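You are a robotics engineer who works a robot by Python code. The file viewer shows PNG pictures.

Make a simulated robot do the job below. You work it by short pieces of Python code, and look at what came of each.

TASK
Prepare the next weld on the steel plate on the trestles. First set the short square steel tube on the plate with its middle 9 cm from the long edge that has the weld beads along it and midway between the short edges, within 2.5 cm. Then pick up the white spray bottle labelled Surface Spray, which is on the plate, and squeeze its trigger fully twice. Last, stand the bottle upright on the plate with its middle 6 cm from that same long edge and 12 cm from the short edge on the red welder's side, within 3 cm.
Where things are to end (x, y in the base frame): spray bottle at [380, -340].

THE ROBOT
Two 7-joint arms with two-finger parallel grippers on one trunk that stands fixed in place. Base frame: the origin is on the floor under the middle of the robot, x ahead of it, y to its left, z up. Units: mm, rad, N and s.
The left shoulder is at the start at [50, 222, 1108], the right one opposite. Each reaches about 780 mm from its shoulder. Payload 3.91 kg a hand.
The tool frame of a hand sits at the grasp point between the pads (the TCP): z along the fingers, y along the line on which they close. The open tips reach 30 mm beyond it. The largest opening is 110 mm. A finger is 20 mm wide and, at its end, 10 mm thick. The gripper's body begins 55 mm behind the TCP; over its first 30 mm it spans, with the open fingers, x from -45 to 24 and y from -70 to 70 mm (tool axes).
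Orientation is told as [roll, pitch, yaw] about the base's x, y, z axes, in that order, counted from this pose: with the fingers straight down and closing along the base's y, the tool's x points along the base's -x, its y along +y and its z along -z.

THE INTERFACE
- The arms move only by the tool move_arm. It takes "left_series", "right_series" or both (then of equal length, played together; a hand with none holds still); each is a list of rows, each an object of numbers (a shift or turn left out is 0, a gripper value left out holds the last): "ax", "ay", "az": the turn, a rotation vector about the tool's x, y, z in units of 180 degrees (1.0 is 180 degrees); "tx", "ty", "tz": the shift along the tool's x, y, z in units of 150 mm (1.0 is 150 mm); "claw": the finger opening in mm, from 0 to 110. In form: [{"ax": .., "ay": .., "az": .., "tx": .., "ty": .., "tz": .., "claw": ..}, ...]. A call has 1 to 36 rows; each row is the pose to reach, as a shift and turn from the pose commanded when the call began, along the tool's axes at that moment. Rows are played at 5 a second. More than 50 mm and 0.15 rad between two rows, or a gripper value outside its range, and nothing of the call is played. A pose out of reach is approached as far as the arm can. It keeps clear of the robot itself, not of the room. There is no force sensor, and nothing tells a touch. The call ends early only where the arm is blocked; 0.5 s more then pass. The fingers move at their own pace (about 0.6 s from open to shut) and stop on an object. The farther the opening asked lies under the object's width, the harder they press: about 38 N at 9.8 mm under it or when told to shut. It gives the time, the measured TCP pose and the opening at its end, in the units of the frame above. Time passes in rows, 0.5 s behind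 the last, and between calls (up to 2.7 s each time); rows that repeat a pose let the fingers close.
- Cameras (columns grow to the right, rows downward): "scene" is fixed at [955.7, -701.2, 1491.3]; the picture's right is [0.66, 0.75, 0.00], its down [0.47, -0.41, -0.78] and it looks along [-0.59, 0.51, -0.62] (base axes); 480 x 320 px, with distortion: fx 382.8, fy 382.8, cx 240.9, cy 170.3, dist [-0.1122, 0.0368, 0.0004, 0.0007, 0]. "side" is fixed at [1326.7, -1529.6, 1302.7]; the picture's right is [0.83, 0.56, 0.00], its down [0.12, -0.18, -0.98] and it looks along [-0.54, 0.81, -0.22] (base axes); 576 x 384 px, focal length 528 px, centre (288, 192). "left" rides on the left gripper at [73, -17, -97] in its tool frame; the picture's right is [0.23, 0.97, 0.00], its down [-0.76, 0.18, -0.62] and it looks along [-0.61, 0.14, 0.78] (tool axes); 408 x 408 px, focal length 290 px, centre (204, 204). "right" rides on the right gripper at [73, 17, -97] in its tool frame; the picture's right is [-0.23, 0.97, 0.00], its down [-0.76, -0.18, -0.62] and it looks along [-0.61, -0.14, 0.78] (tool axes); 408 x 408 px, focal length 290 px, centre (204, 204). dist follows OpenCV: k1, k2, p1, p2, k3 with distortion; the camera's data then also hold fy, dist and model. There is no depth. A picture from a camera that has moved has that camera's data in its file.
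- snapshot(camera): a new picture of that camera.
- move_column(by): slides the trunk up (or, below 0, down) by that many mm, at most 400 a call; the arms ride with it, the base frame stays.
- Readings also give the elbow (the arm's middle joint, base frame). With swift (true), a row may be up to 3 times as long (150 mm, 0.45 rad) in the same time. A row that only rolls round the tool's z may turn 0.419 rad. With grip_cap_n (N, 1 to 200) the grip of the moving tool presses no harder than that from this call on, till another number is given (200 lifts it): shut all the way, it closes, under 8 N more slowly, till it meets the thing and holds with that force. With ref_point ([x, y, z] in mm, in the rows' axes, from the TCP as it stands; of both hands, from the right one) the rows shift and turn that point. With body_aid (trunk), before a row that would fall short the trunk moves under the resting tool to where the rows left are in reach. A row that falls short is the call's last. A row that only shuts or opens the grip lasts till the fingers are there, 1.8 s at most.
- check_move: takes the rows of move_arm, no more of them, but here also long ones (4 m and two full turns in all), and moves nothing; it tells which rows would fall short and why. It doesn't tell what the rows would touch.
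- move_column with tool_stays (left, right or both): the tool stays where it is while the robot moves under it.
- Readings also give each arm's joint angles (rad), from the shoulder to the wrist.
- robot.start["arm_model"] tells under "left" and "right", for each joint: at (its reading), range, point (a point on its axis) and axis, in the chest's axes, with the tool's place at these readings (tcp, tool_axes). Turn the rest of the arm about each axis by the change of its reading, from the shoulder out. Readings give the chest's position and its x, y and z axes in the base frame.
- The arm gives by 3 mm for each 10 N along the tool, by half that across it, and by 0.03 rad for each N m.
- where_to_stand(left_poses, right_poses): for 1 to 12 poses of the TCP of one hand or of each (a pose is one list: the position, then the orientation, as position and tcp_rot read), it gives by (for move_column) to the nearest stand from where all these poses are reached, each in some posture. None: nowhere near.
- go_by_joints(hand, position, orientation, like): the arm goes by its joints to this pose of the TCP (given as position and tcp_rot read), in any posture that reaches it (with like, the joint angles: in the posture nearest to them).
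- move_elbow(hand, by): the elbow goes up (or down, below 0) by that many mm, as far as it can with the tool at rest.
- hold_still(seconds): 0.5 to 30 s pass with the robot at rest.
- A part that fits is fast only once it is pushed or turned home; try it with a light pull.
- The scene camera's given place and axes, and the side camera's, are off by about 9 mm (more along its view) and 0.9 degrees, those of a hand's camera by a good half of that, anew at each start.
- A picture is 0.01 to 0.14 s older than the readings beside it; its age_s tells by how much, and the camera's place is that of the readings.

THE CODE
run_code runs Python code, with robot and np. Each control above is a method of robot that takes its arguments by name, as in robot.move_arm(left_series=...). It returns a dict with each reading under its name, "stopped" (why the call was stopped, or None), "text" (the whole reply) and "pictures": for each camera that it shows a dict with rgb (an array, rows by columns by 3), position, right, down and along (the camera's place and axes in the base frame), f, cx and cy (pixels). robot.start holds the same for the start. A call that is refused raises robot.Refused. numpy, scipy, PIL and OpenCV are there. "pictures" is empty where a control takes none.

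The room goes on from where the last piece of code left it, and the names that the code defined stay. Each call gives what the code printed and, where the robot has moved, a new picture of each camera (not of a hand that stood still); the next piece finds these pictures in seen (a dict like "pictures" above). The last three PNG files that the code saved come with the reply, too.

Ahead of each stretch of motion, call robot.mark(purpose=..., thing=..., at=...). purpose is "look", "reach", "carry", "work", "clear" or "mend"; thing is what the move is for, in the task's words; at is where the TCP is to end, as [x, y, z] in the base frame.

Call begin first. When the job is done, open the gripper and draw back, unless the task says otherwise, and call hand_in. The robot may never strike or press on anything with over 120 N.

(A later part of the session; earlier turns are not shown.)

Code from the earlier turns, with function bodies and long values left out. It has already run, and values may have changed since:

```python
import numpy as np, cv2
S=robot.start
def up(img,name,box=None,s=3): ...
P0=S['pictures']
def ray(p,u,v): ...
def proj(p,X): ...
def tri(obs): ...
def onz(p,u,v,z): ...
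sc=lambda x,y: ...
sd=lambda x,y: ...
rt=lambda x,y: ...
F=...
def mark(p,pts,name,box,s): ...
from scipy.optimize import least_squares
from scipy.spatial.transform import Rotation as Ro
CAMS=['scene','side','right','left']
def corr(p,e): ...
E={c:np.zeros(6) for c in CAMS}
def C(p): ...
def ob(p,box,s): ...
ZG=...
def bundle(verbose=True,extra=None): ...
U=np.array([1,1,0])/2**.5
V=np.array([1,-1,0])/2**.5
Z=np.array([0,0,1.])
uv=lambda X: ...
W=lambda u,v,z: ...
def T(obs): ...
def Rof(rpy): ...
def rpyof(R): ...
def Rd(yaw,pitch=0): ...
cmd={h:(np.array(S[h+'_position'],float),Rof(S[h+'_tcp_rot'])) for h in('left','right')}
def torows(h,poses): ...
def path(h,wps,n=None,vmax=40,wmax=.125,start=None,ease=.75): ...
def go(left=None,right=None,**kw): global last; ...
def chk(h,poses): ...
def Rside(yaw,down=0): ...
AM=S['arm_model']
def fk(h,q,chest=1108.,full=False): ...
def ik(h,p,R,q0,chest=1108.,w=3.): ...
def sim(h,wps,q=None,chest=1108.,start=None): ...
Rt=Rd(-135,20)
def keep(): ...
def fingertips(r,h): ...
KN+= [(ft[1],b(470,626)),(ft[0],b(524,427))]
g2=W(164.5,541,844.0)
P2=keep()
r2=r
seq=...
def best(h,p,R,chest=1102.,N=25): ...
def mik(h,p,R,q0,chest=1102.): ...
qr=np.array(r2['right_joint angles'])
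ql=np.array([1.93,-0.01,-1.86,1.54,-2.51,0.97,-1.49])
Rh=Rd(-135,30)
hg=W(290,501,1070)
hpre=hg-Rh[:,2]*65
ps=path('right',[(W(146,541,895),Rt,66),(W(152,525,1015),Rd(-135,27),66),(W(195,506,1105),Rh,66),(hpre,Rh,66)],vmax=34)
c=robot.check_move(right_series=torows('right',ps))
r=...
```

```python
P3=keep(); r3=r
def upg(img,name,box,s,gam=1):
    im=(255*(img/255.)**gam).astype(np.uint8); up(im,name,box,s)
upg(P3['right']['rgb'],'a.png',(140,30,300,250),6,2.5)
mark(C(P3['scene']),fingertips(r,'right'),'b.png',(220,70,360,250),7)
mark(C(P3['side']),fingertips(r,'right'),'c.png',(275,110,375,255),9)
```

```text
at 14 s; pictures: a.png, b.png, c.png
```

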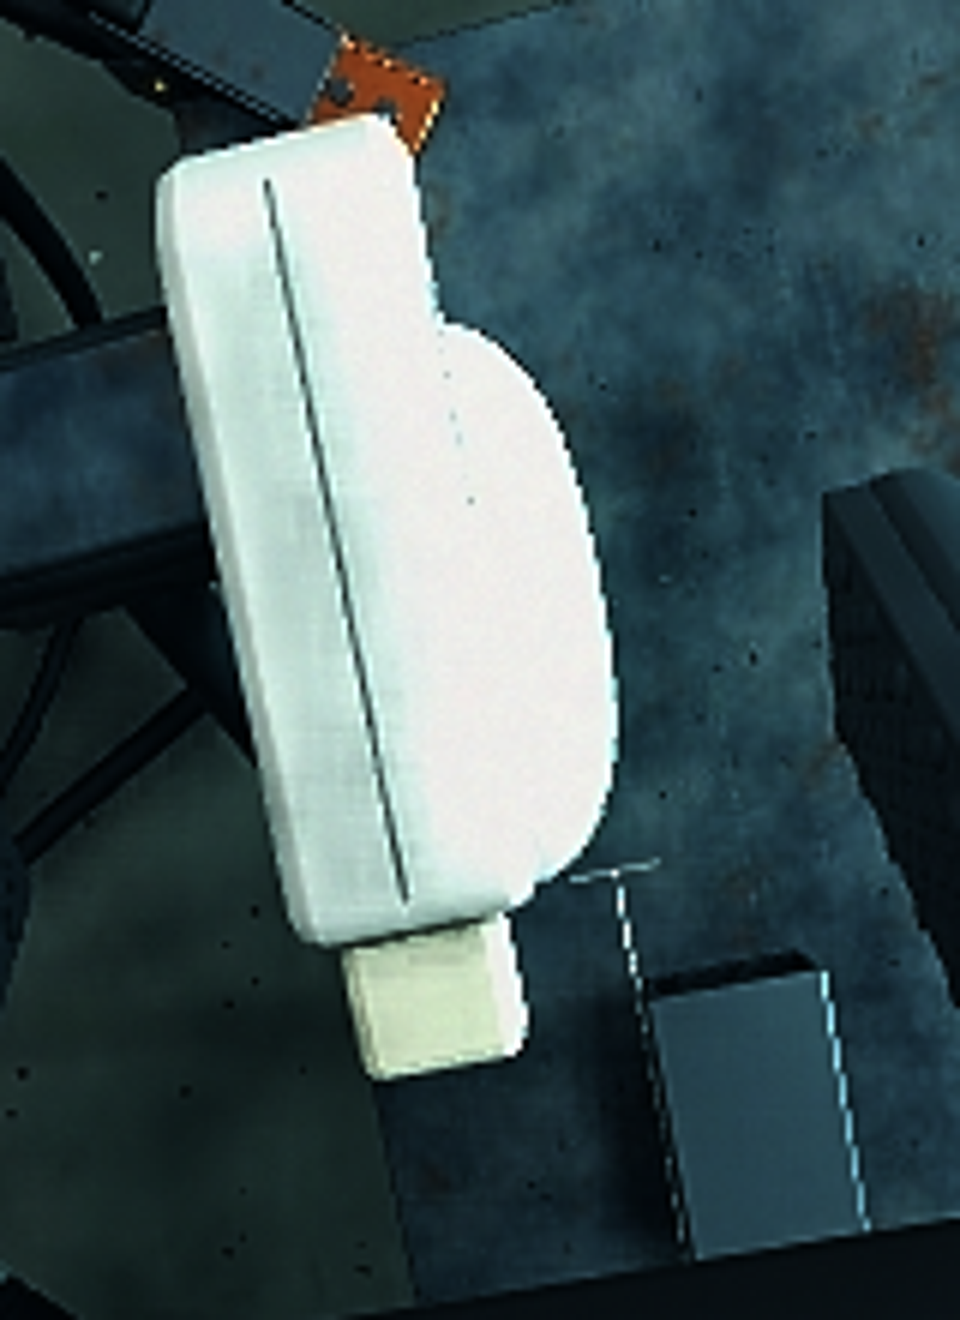

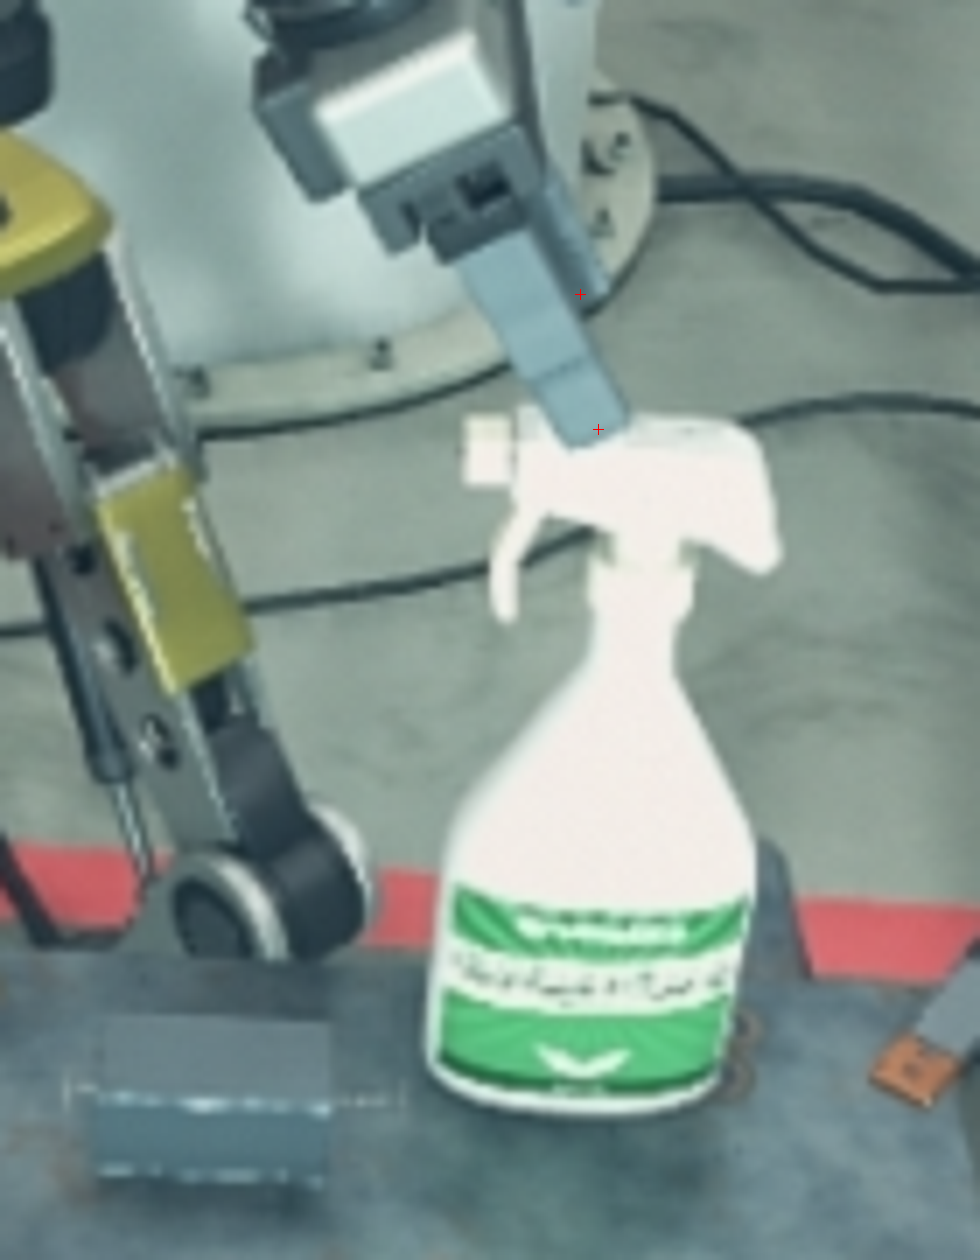

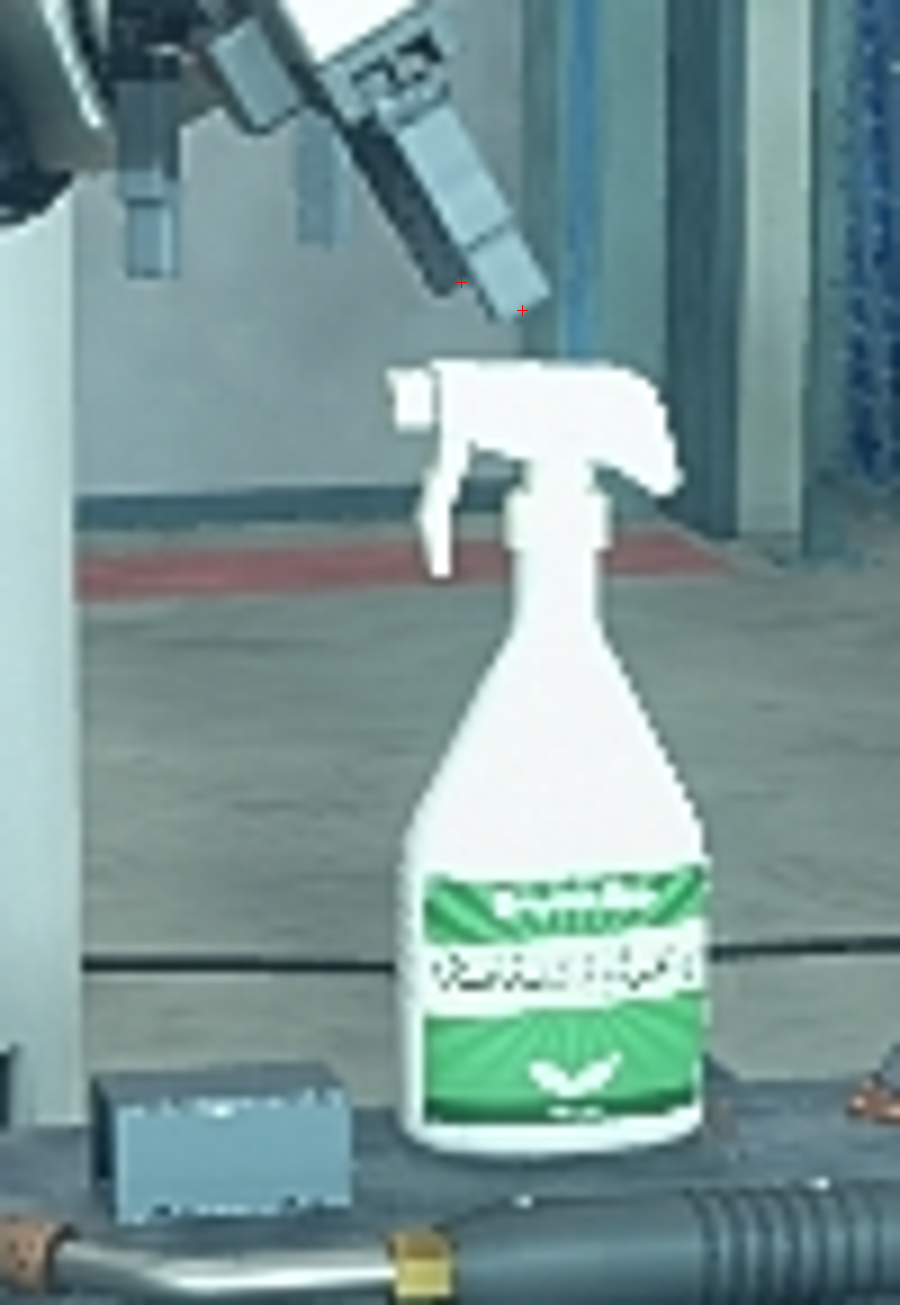

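```python
a=ob(P3['right'],(140,30),6); b=ob(P3['scene'],(220,70),7); c_=ob(P3['side'],(275,110),9)
ft=fingertips(r3,'right')
KN+=[(ft[1],b(599,431)),(ft[1],c_(525,309))]
F['chalkR'].append(a(617,873))
F['t2_farR']=[b(329,1107),c_(350,1100),a(827,970)]; F['t2_nearR']=[b(329,1024),a(652,1002)]
F['t2_farL']=[b(94,1100),c_(118,1107)]
ZG['tubetop']+=['t2_farR','t2_nearR','t2_farL']
F['nozfrontTopFar']=[b(464,440),a(521,1050)]
X=bundle(False); print({c:(E[c][:3].round(1),np.degrees(E[c][3:]).round(2)) for c in CAMS})
for k in ['t2_farR','t2_nearR','t2_farL','nozfrontTopFar','A','B','C']: print(k,uv(X[k]),[(proj(C(p),X[k])-[u,v]).round(1).tolist() for p,u,v in F[k]])
for z in(1077,):
    print('seam',[uv(onz(C(P3['right']),*a(*q)[1:],z)) for q in[(407,900),(335,540),(283,260)]])
    print('front corners',[uv(onz(C(P3['right']),*a(*q)[1:],z-2)) for q in[(295,935),(532,890)]],'left side',[uv(onz(C(P3['right']),*a(*q)[1:],z-2)) for q in[(215,540),(165,290)]],'right side',[uv(onz(C(P3['right']),*a(*q)[1:],z-2)) for q in[(470,500),(448,375)]])
def onv(p,u,v,v0):
    o,d=ray(C(p),u,v); return uv(o+d*(v0-o@V)/(d@V))
for v0 in(500.5,):
  for nm,q in dict(top=(560,362),nozfront=(392,400),trigfront=(420,520),tipF=(429,572),tipB=(452,572),trigback=(452,510),trigtop=(470,450),collarF=(505,520),collarB=(611,520),collartop=(556,490),collarbot=(556,548),neckF=(513,590),neckB=(600,590),neckbase=(556,630),overhang=(668,495),under=(610,468),baseF=(400,1125),baseB=(705,1120)).items():
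    print(nm,onv(*c_(*q),v0))
  for nm,q in dict(nozfront=(463,450),trigfront=(489,575),tip=(505,622),trigback=(518,575),collarF=(587,590),collarB=(695,590),neckF=(593,640),neckB=(675,640),baseF=(425,1060),baseB=(722,1075)).items():
    print('sc',nm,onv(*b(*q),v0))
```

```text
{'scene': (array([  3.1,  -7.7, -10.3]), array([0.01, 0.42, 0.03])), 'side': (array([-2. , -0.2,  1.5]), array([-0.06, -0.45,  0.44])), 'right': (array([-2. ,  6.7,  8.2]), array([-0.07,  0.37,  0.03])), 'left': (array([ 2.6,  1.6, -0.7]), array([-0.16,  0.25,  0.02]))}
t2_farR [208.4 559.1 845. ] [[0.2, -0.2], [-0.1, -0.6], [0.2, 0.0]]
t2_nearR [208.2 519.8 845. ] [[0.3, -0.4], [0.2, 0.1]]
t2_farL [130.  561.6 845.2] [[0.2, -0.1], [-0.2, 0.5]]
nozfrontTopFar [ 237.8  502.2 1071.9] [[0.4, 0.1], [-0.0, 0.1]]
A [-94.4 452.3 806.4] [[0.4, 0.1], [-0.5, 0.1]]
B [-93.7 729.5 806.3] [[-0.5, -0.1], [0.6, -0.2]]
C [433.  729.  806.3] [[-0.2, 0.1], [0.2, -0.4]]
seam [array([ 254.6,  494.6, 1077. ]), array([ 288. ,  494.5, 1077. ]), array([ 312.8,  494.8, 1077. ])]
front corners [array([ 253.1,  483.1, 1075. ]), array([ 253.2,  506.2, 1075. ])] left side [array([ 290.7,  483.2, 1075. ]), array([ 313.2,  483.4, 1075. ])] right side [array([ 289.2,  507.1, 1075. ]), array([ 300.3,  507.2, 1075. ])]
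top [ 294.7  500.5 1076.7]
nozfront [ 237.   500.5 1066.1]
trigfront [ 246.8  500.5 1025.3]
tipF [ 250.   500.5 1007.5]
tipB [ 258.   500.5 1007.1]
trigback [ 257.8  500.5 1028.2]
trigtop [ 263.9  500.5 1048.3]
collarF [ 276.2  500.5 1024. ]
collarB [ 313.1  500.5 1022.5]
collartop [ 293.8  500.5 1033.5]
collarbot [ 294.   500.5 1013.7]
neckF [ 279.2  500.5 1000. ]
neckB [309.6 500.5 998.6]
neckbase [294.4 500.5 985.6]
overhang [ 333.   500.5 1030.2]
under [ 312.5  500.5 1040.2]
baseF [240.7 500.5 814.6]
baseB [350.1 500.5 809. ]
sc nozfront [ 237.   500.5 1067.5]
sc trigfront [ 248.4  500.5 1022.2]
sc tip [ 254.9  500.5 1004.5]
sc trigback [ 257.3  500.5 1022.7]
sc collarF [ 279.   500.5 1018.1]
sc collarB [ 312.1  500.5 1019.8]
sc neckF [282.9 500.5 998.9]
sc neckB [ 308.4  500.5 1000.2]
sc baseF [243.4 500.5 808.2]
sc baseB [349.9 500.5 807.1]
at 14 s; pictures: none, as the robot has not moved
```

```python
t=[uv(onz(C(P2['right']),u,v,845.3)) for u,v in[(126,71),(238,44)]]
bias=(t[0][1]+t[1][1])/2-uv(np.array(r2['right_position']))[1]; print('lateral bias',bias)
hg=W(291.5,494.6-np.clip(bias,-2,2),1069.5)
robot.mark(purpose='reach',thing='spray bottle',at=[float(x) for x in hg])
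ps=path('right',[(hg,Rh,44)],vmax=18)
ps+=[(hg,Rh,44),(hg,Rh,0)]
r=go(right=ps)
```

```text
lateral bias -0.5
right err [-1.1 -0.4 -0.5] [-0.  -0.2 -0. ]
time_s: 16.3
left_position: [341.3, 3.6, 1111.6]
left_tcp_rot: [0.0, -0.002, 0.0]
left_gripper_width: 110.3
left_joint angles: [1.998, 0.26, -1.375, 1.705, -1.108, 1.798, -1.602]
left_elbow: [313.0, 282.1, 1228.3]
right_position: [555.1, -144.4, 1069.0]
right_tcp_rot: [0.003, 0.526, -2.355]
right_gripper_width: 23.8
right_joint angles: [-0.836, 2.566, 0.869, 1.492, -0.862, 0.895, -0.176]
right_elbow: [251.8, -375.7, 1268.5]
right joints allow a turn about the tool's z of: [3.142, -2.967]
trunk travel left (down, up): [-345.0, 138.0]
chest position: [0.2, 0.2, 1102.4]
chest axes: [[1.0, 0.0, -0.0001], [0.0, 1.0, 0.0], [0.0001, 0.0, 1.0]]
at 16 s; pictures: scene, right, side
```

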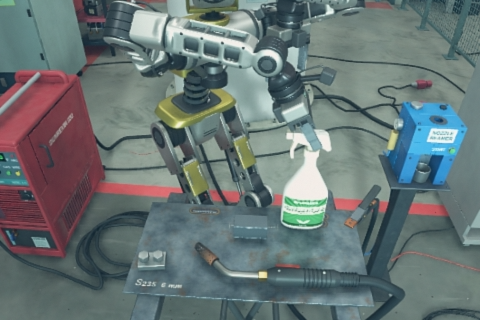

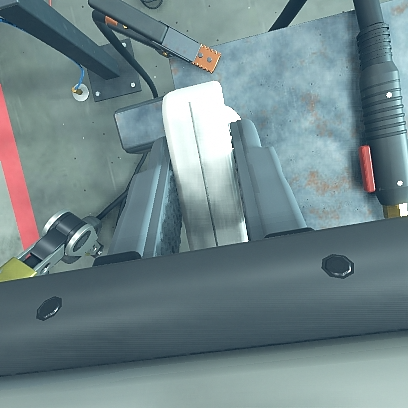

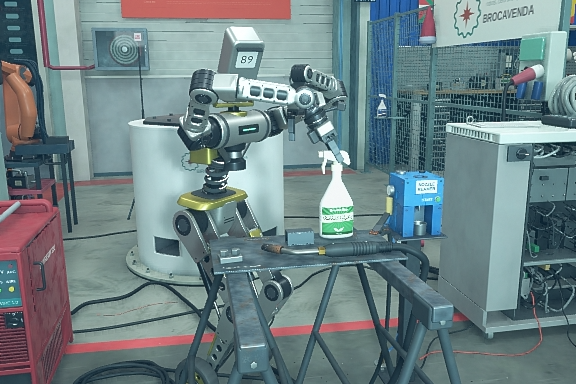

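```python
P4=keep()
B0=W(296.3,494.8,806.)
def Rz(d): return Ro.from_euler('z',d,degrees=True).as_matrix()
def hold(Bp,dy): return (Bp+Rz(dy)@(hg-B0),Rz(dy)@Rh,None)
Bs=W(240,495,872.); DY=15
bx=Rz(DY)@U; by=Rz(DY)@V
RL=Rside(-45+DY,20)
pin=Bs-15*bx+205*Z
ppre=pin-RL[:,2]*80
pr=path('right',[hold(W(291,494.8,838),1),hold(Bs,DY)],n=13)
pl=path('left',[(ppre,RL,92)],n=13,ease=.6)
c=robot.check_move(left_series=torows('left',pl+[(pin,RL,92)]),right_series=torows('right',pr+[pr[-1]])); print(c['text'])
if 'every row' in c['text']:
    robot.mark(purpose='carry',thing='spray bottle',at=[float(x) for x in pr[-1][0]])
    r=go(left=pl,right=pr)
```

```text
every row is in reach
left err [ 1.5 -1.9  1. ] [ 0.2  0.1 -0. ]
right err [-0.5 -1.3  0.3] [0.2 0.  0.1]
time_s: 19.7
left_position: [448.6, -157.6, 1105.4]
left_tcp_rot: [0.005, -1.219, -0.529]
left_gripper_width: 91.8
left_joint angles: [1.965, 0.038, -1.677, 1.848, -2.473, 1.192, -1.508]
left_elbow: [327.5, 215.7, 1217.4]
right_position: [517.1, -185.9, 1135.8]
right_tcp_rot: [-0.003, 0.527, -2.095]
right_gripper_width: 23.9
right_joint angles: [-0.768, 2.41, 0.998, 1.447, -0.763, 1.197, -0.513]
right_elbow: [218.0, -407.1, 1264.8]
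left joints allow a turn about the tool's z of: [2.443, -5.061]
right joints allow a turn about the tool's z of: [3.665, -2.618]
trunk travel left (down, up): [-345.0, 138.0]
chest position: [0.7, -0.1, 1103.1]
chest axes: [[1.0, 0.0, -0.0007], [0.0, 1.0, 0.0002], [0.0007, -0.0002, 1.0]]
at 20 s; pictures: scene, right, left, side
```

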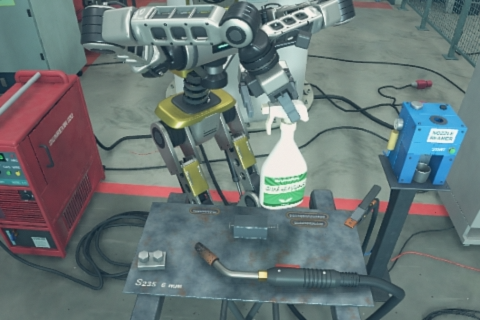

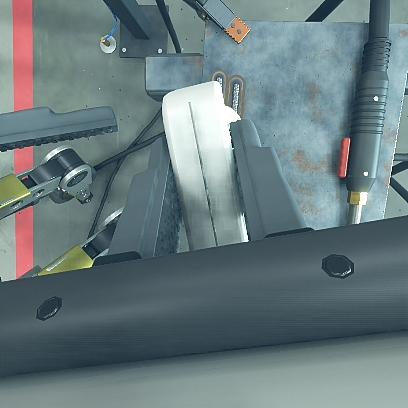

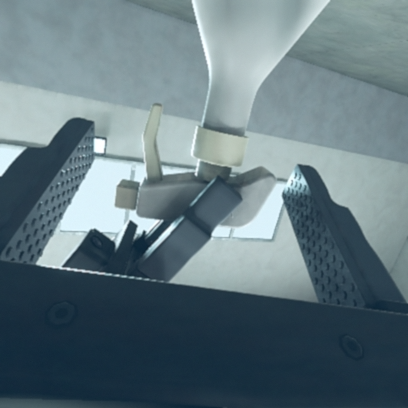

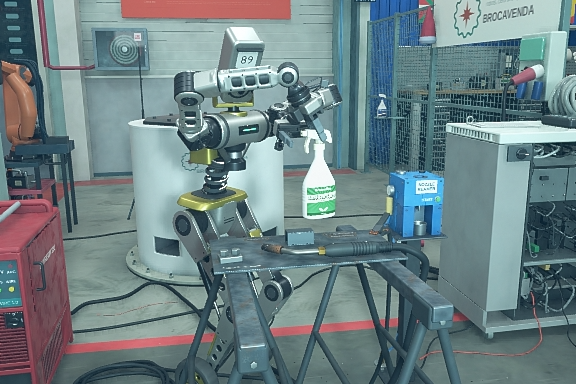

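```python
P5=keep(); r5=r
def Bw(x,y,z): return Bs+x*bx+y*by+z*Z
def inB(X): d=X-Bs; return np.array([d@bx,d@by,d[2]]).round(1)
def onB(p,u,v,y0=0):
    o,d=ray(C(p),u,v); return inB(o+d*((Bs-o)@by+y0)/(d@by))
pts=[Bw(-41,0,199),Bw(-47,0,219),Bw(17.3,0,207),Bw(-17.3,0,207),Bw(17.3,0,226),Bw(-17.3,0,226),Bw(38,0,224),Bw(-58,0,260),Bw(0,0,179)]
mark(C(P5['left']),pts+fingertips(r5,'left'),'a.png',(60,50,330,260),5)
mark(C(P5['side']),pts+[Bw(-51,0,3),Bw(51,0,3)],'b.png',(275,110,365,230),10)
mark(C(P5['scene']),pts+[Bw(-51,0,3),Bw(51,0,3)],'c.png',(240,85,330,220),9)
```

```text
at 20 s; pictures: a.png, b.png, c.png
```

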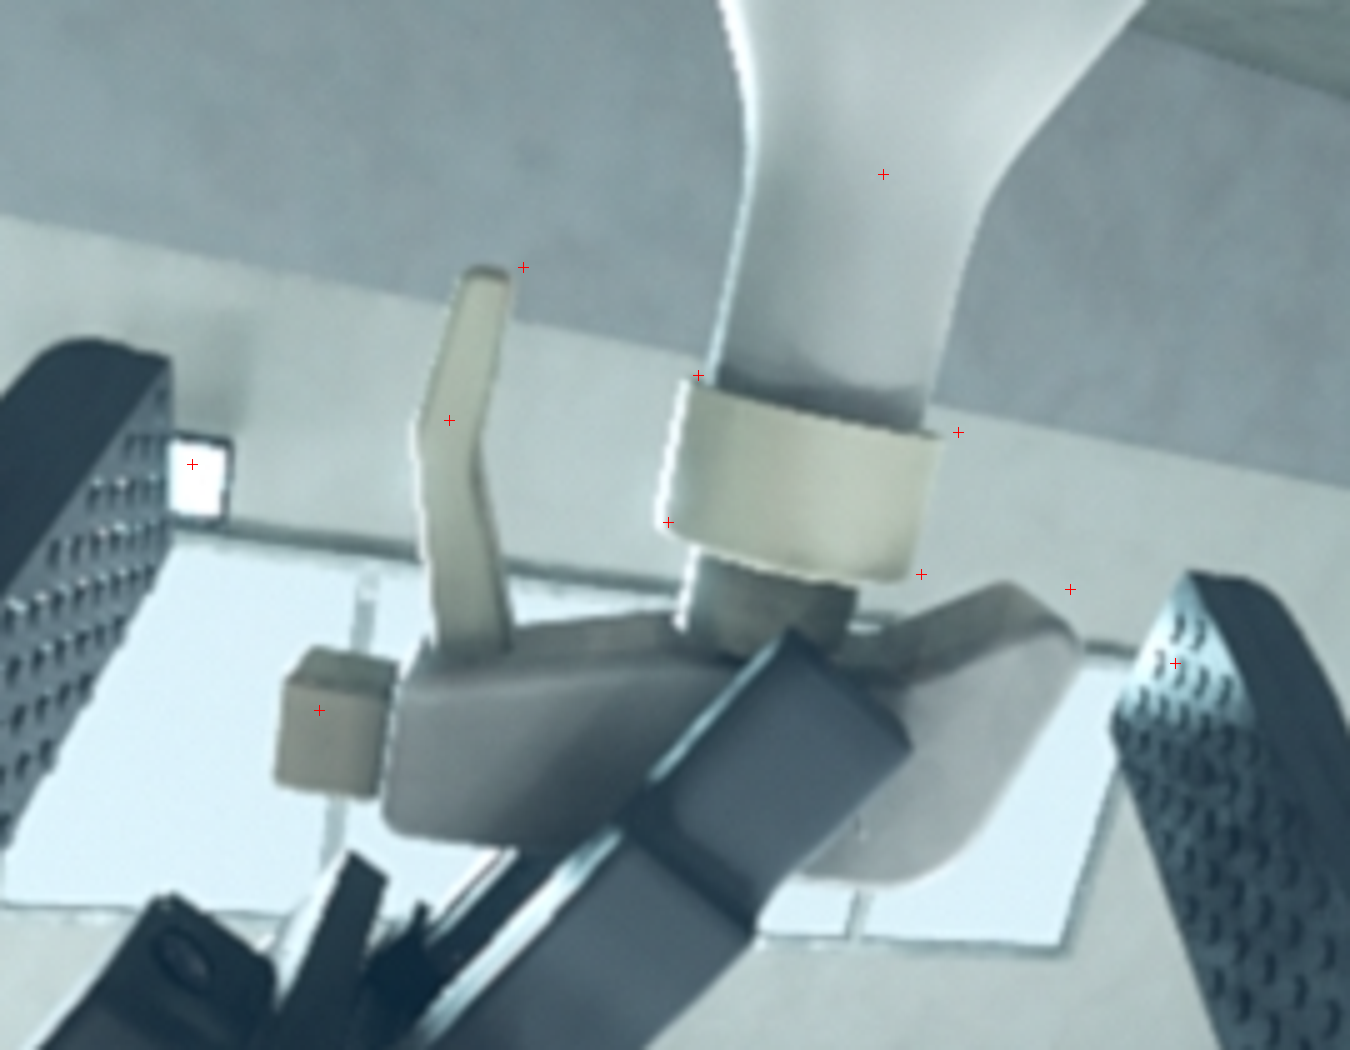

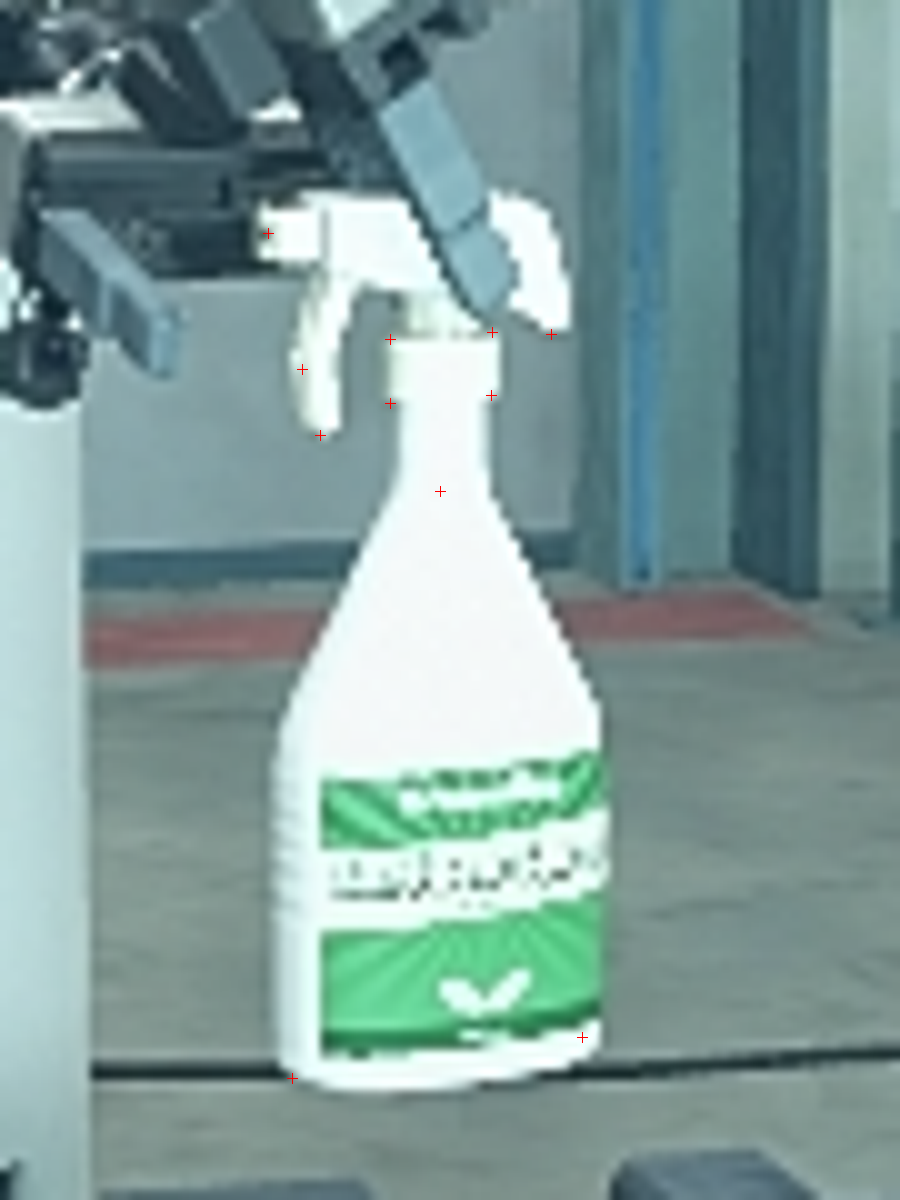

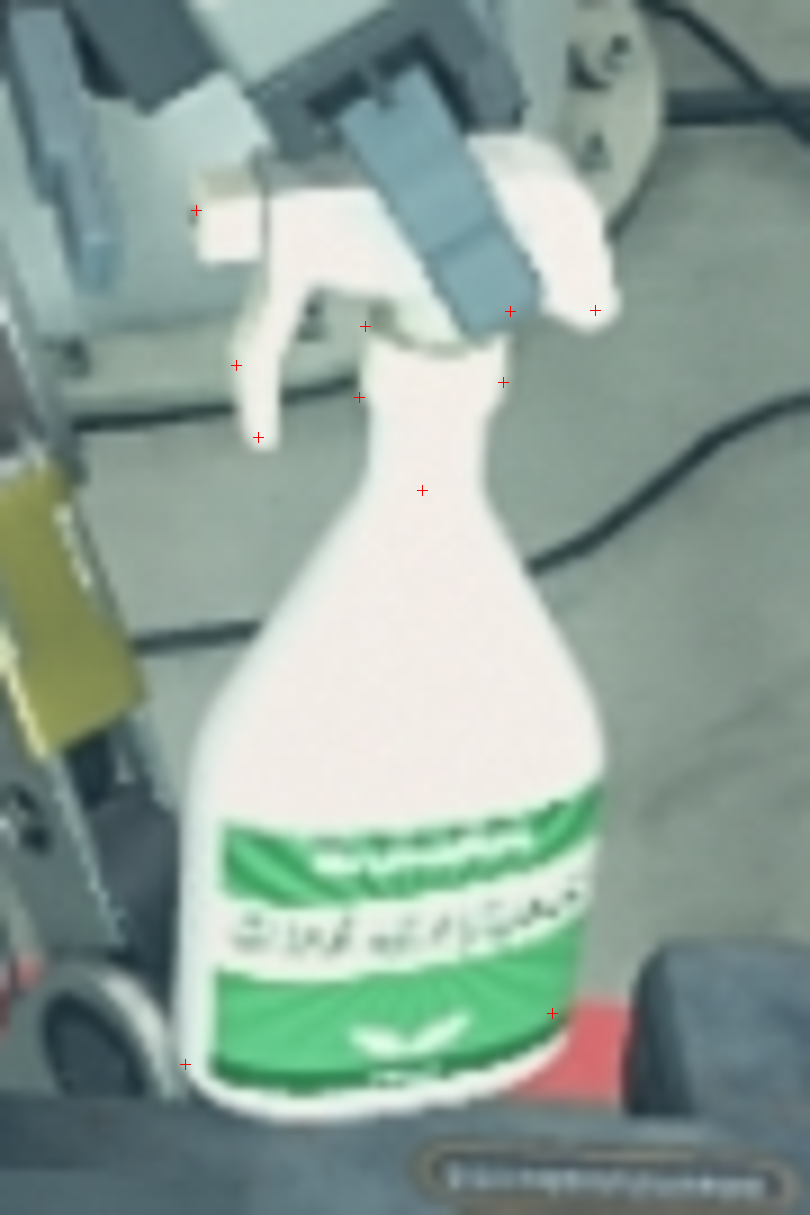

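```python
def toolpt(r,h,t): return np.array(r[h+'_position'])+Rof(r[h+'_tcp_rot'])@np.array(t,float)
# check of the fingertip model on the right camera
for t,q in(([10,-55,30],(262/3,466/3)),([-10,-55,30],(312/3,552/3)),([10,55,30],(987/3,304/3)),([-10,55,30],(985/3,440/3))):
    print(proj(C(P0['right']),toolpt(S,'right',t)).round(1),np.round(q,1))
a=ob(P5['left'],(60,50),5); b=ob(P5['side'],(275,110),10); c_=ob(P5['scene'],(240,85),9)
w=r5['left_gripper_width']/2
KL=[(toolpt(r5,'left',[10,-w,30]),a(172,360)),(toolpt(r5,'left',[-10,-w,30]),a(170,545)),(toolpt(r5,'left',[10,w,30]),a(1187,572)),(toolpt(r5,'left',[-10,w,30]),a(1112,725))]
for Xk,(p,u,v) in KL: print(proj(C(p),Xk).round(1),u,v)
F['trig2']=[a(487,268),b(322,432),c_(262,446)]
F['collar2']=[a(802,475),b(444,371),c_(434,368)]
F['noz2']=[a(325,715),b(283,234),c_(228,218)]
KN0=list(KN); KN=KN0+KL
X=bundle(False); print({c:(E[c][:3].round(1),np.degrees(E[c][3:]).round(2)) for c in CAMS})
for k in ['trig2','collar2','noz2']: print(k,inB(X[k]),[(proj(C(p),X[k])-[u,v]).round(1).tolist() for p,u,v in F[k]])
print([(proj(C(p),Xk)-[u,v]).round(1).tolist() for Xk,(p,u,v) in KL])
for nm,q in dict(tipF=(462,272),tipB=(512,275),knee=(412,430),kneeB=(480,450),root=(435,640),cFb=(682,378),cBb=(942,435),cFt=(655,520),cBt=(908,577),neckF=(730,280),neckB=(950,330),over=(1005,582)).items(): print(nm,onB(*a(*q)))
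print('right TCP',inB(np.array(r5['right_position'])),'cmd',inB(cmd['right'][0]),'left',inB(np.array(r5['left_position'])),'cmd',inB(cmd['left'][0]))
```

```text
[ 89.  154.2] [ 87.3 155.3]
[106.7 187. ] [104. 184.]
[323.2 103.3] [329.  101.3]
[322.  144.2] [328.3 146.7]
[109.1 125.2] 93.9 121.5
[107.9 161.9] 93.5 158.5
[293.6 164.4] 296.9 163.9
[278.4 195. ] 281.9 194.5
{'scene': (array([  3.7,  -9.9, -11.3]), array([-0.11,  0.39, -0.01])), 'side': (array([-1.3, -0.8, -0.9]), array([-0.07, -0.47,  0.46])), 'right': (array([-2. ,  6.6,  8.2]), array([-0.07,  0.38,  0.02])), 'left': (array([ 5. ,  0.3, 11.8]), array([-0.23,  0.16,  0.09]))}
trig2 [-41.2   6.5 202.1] [[-0.1, -0.2], [0.6, -0.3], [0.2, -0.3]]
collar2 [  0.6   2.7 217.7] [[-0.2, -0.4], [0.2, -0.6], [0.7, -1.0]]
noz2 [-52.1   1.9 259.4] [[0.1, 0.0], [0.4, 0.1], [-0.6, -0.0]]
[[0.1, -1.4], [0.6, 2.2], [0.3, -0.8], [-1.4, 1.9]]
tipF [-43.4   0.  203.1]
tipB [-37.8   0.  202.3]
knee [-46.4  -0.  221.9]
kneeB [-38.2   0.  222.6]
root [-40.    0.  246.6]
cFb [-16.3  -0.  209.4]
cBb [ 16.1  -0.  209.5]
cFt [-16.1   0.  226.6]
cBt [ 16.4   0.  227.3]
neckF [-13.1  -0.  197.5]
neckB [ 13.9   0.  197.4]
over [ 28.8  -0.  225.5]
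right TCP [ -6.2   0.5 263.8] cmd [ -4.8   0.3 263.5] left [-15.9 -73.  233.4] cmd [-15.  -75.2 232.4]
at 20 s; pictures: none, as the robot has not moved
```

```python
HZ=205.5
pin=Bw(-14.5,1,HZ)
robot.mark(purpose='reach',thing='spray bottle trigger',at=[float(x) for x in pin])
ps=path('left',[(pin-RL[:,2]*25,RL,80),(pin,RL,72)],vmax=18)
r=go(left=ps)
P6=keep(); r6=r
up(P6['left']['rgb'],'a.png',(40,40,360,300),4)
up(P6['side']['rgb'],'b.png',(275,110,365,230),9)
up(P6['scene']['rgb'],'c.png',(240,75,330,220),8)
```

```text
left err [ 0.4 -0.3 -0.4] [0.1 0.2 0.3]
time_s: 22.1
left_position: [513.7, -193.7, 1077.1]
left_tcp_rot: [0.002, -1.218, -0.52]
left_gripper_width: 71.9
left_joint angles: [1.871, -0.082, -1.744, 1.518, -2.522, 1.005, -1.587]
left_elbow: [329.9, 176.3, 1188.4]
right_position: [517.4, -185.0, 1135.2]
right_tcp_rot: [-0.003, 0.527, -2.095]
right_gripper_width: 23.9
right_joint angles: [-0.77, 2.412, 0.998, 1.447, -0.763, 1.196, -0.511]
right_elbow: [218.0, -407.1, 1264.8]
left joints allow a turn about the tool's z of: [1.92, -5.061]
trunk travel left (down, up): [-345.0, 138.0]
chest position: [0.7, -0.1, 1103.1]
chest axes: [[1.0, 0.0, -0.0007], [0.0, 1.0, 0.0002], [0.0007, -0.0002, 1.0]]
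at 22 s; pictures: scene, left, side, a.png, b.png, c.png
```

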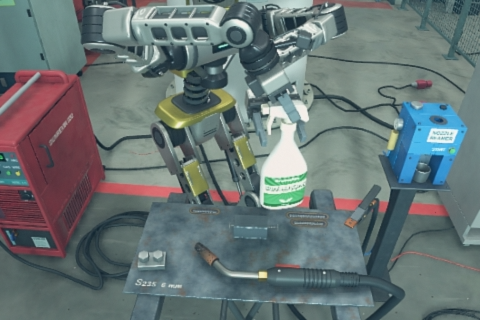

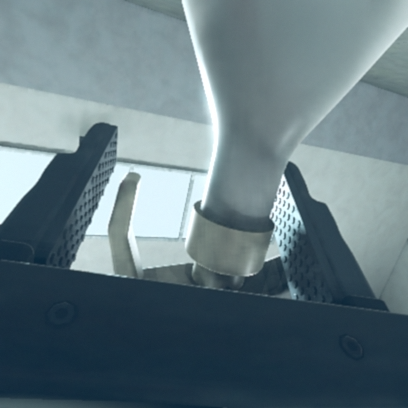

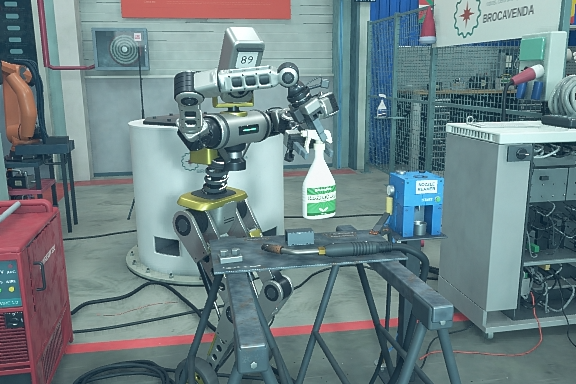

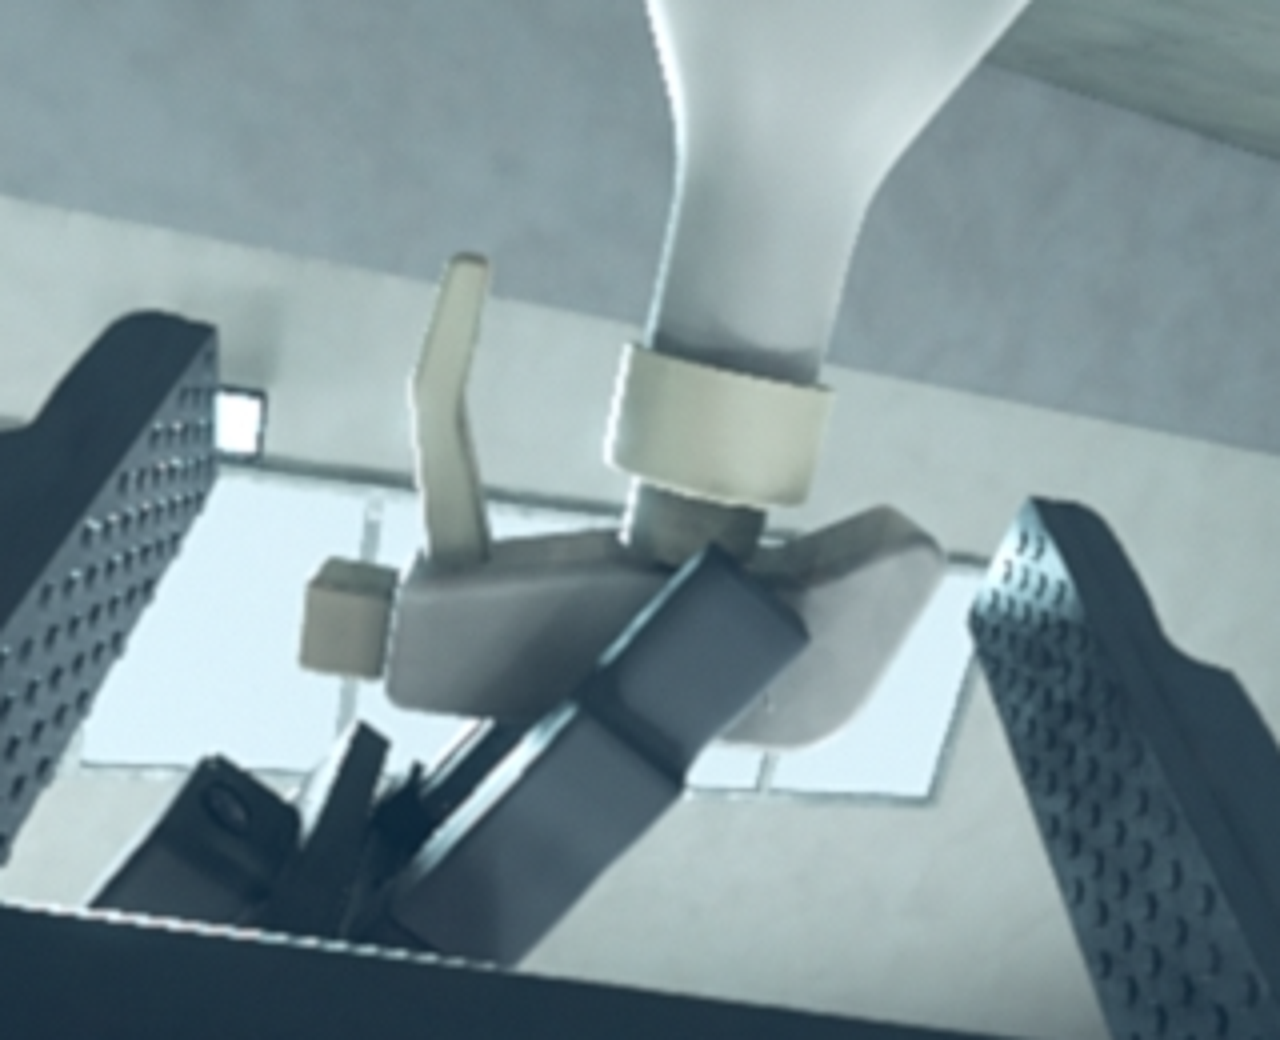

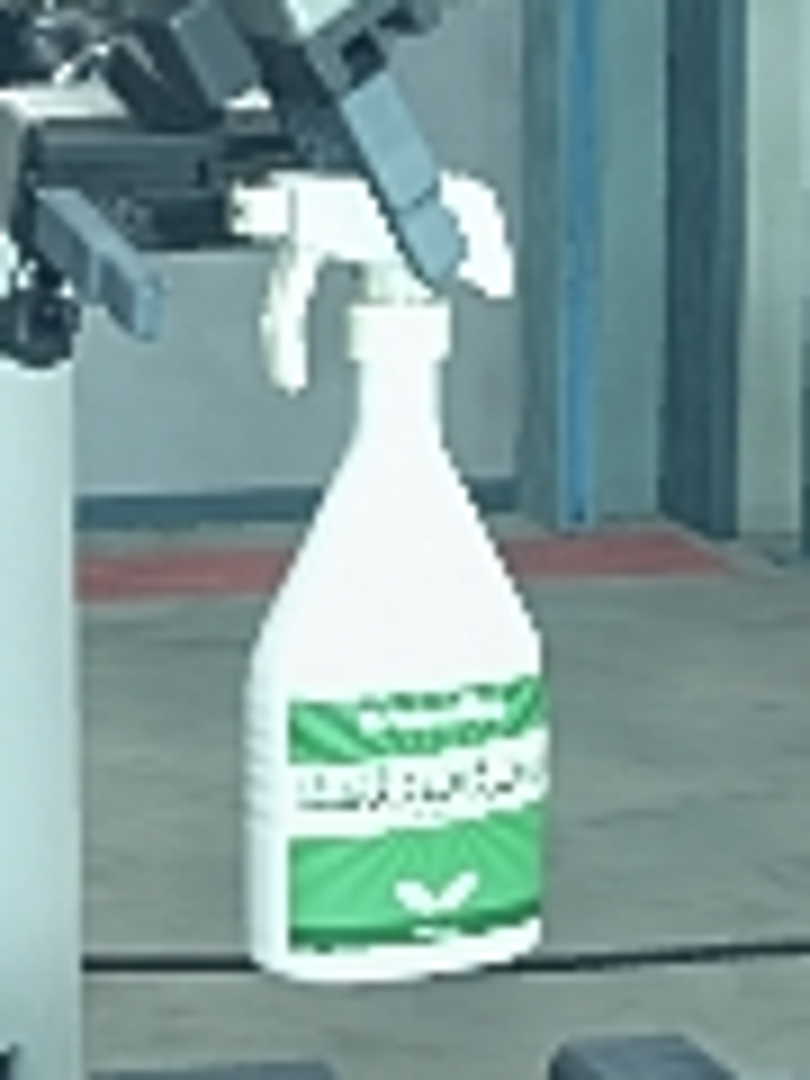

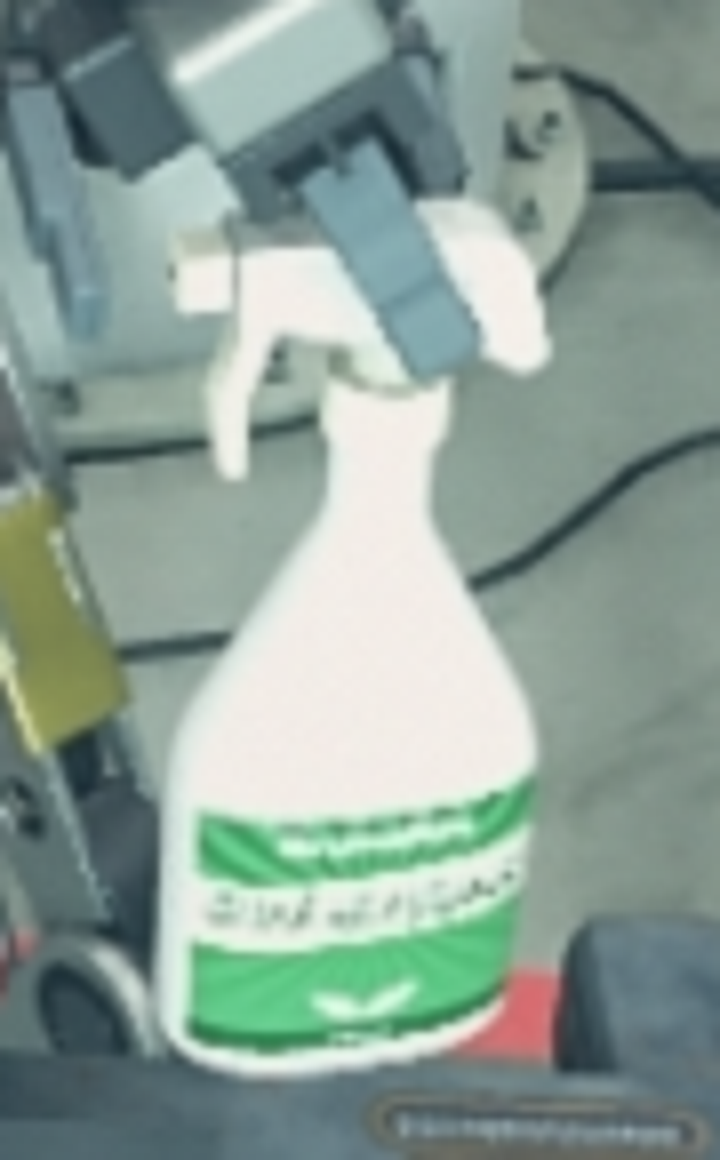

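```python
P6=keep()
w=r6['left_gripper_width']/2
mark(C(P6['left']),[toolpt(r6,'left',[x,s*w,z]) for s in(-1,1) for x in(-10,10) for z in(0,30)],'a.png',(60,90,340,300),5)
up(P6['side']['rgb'],'b.png',(275,110,355,185),12)
up(P6['scene']['rgb'],'c.png',(240,75,330,160),10)
```

```text
at 22 s; pictures: a.png, b.png, c.png
```

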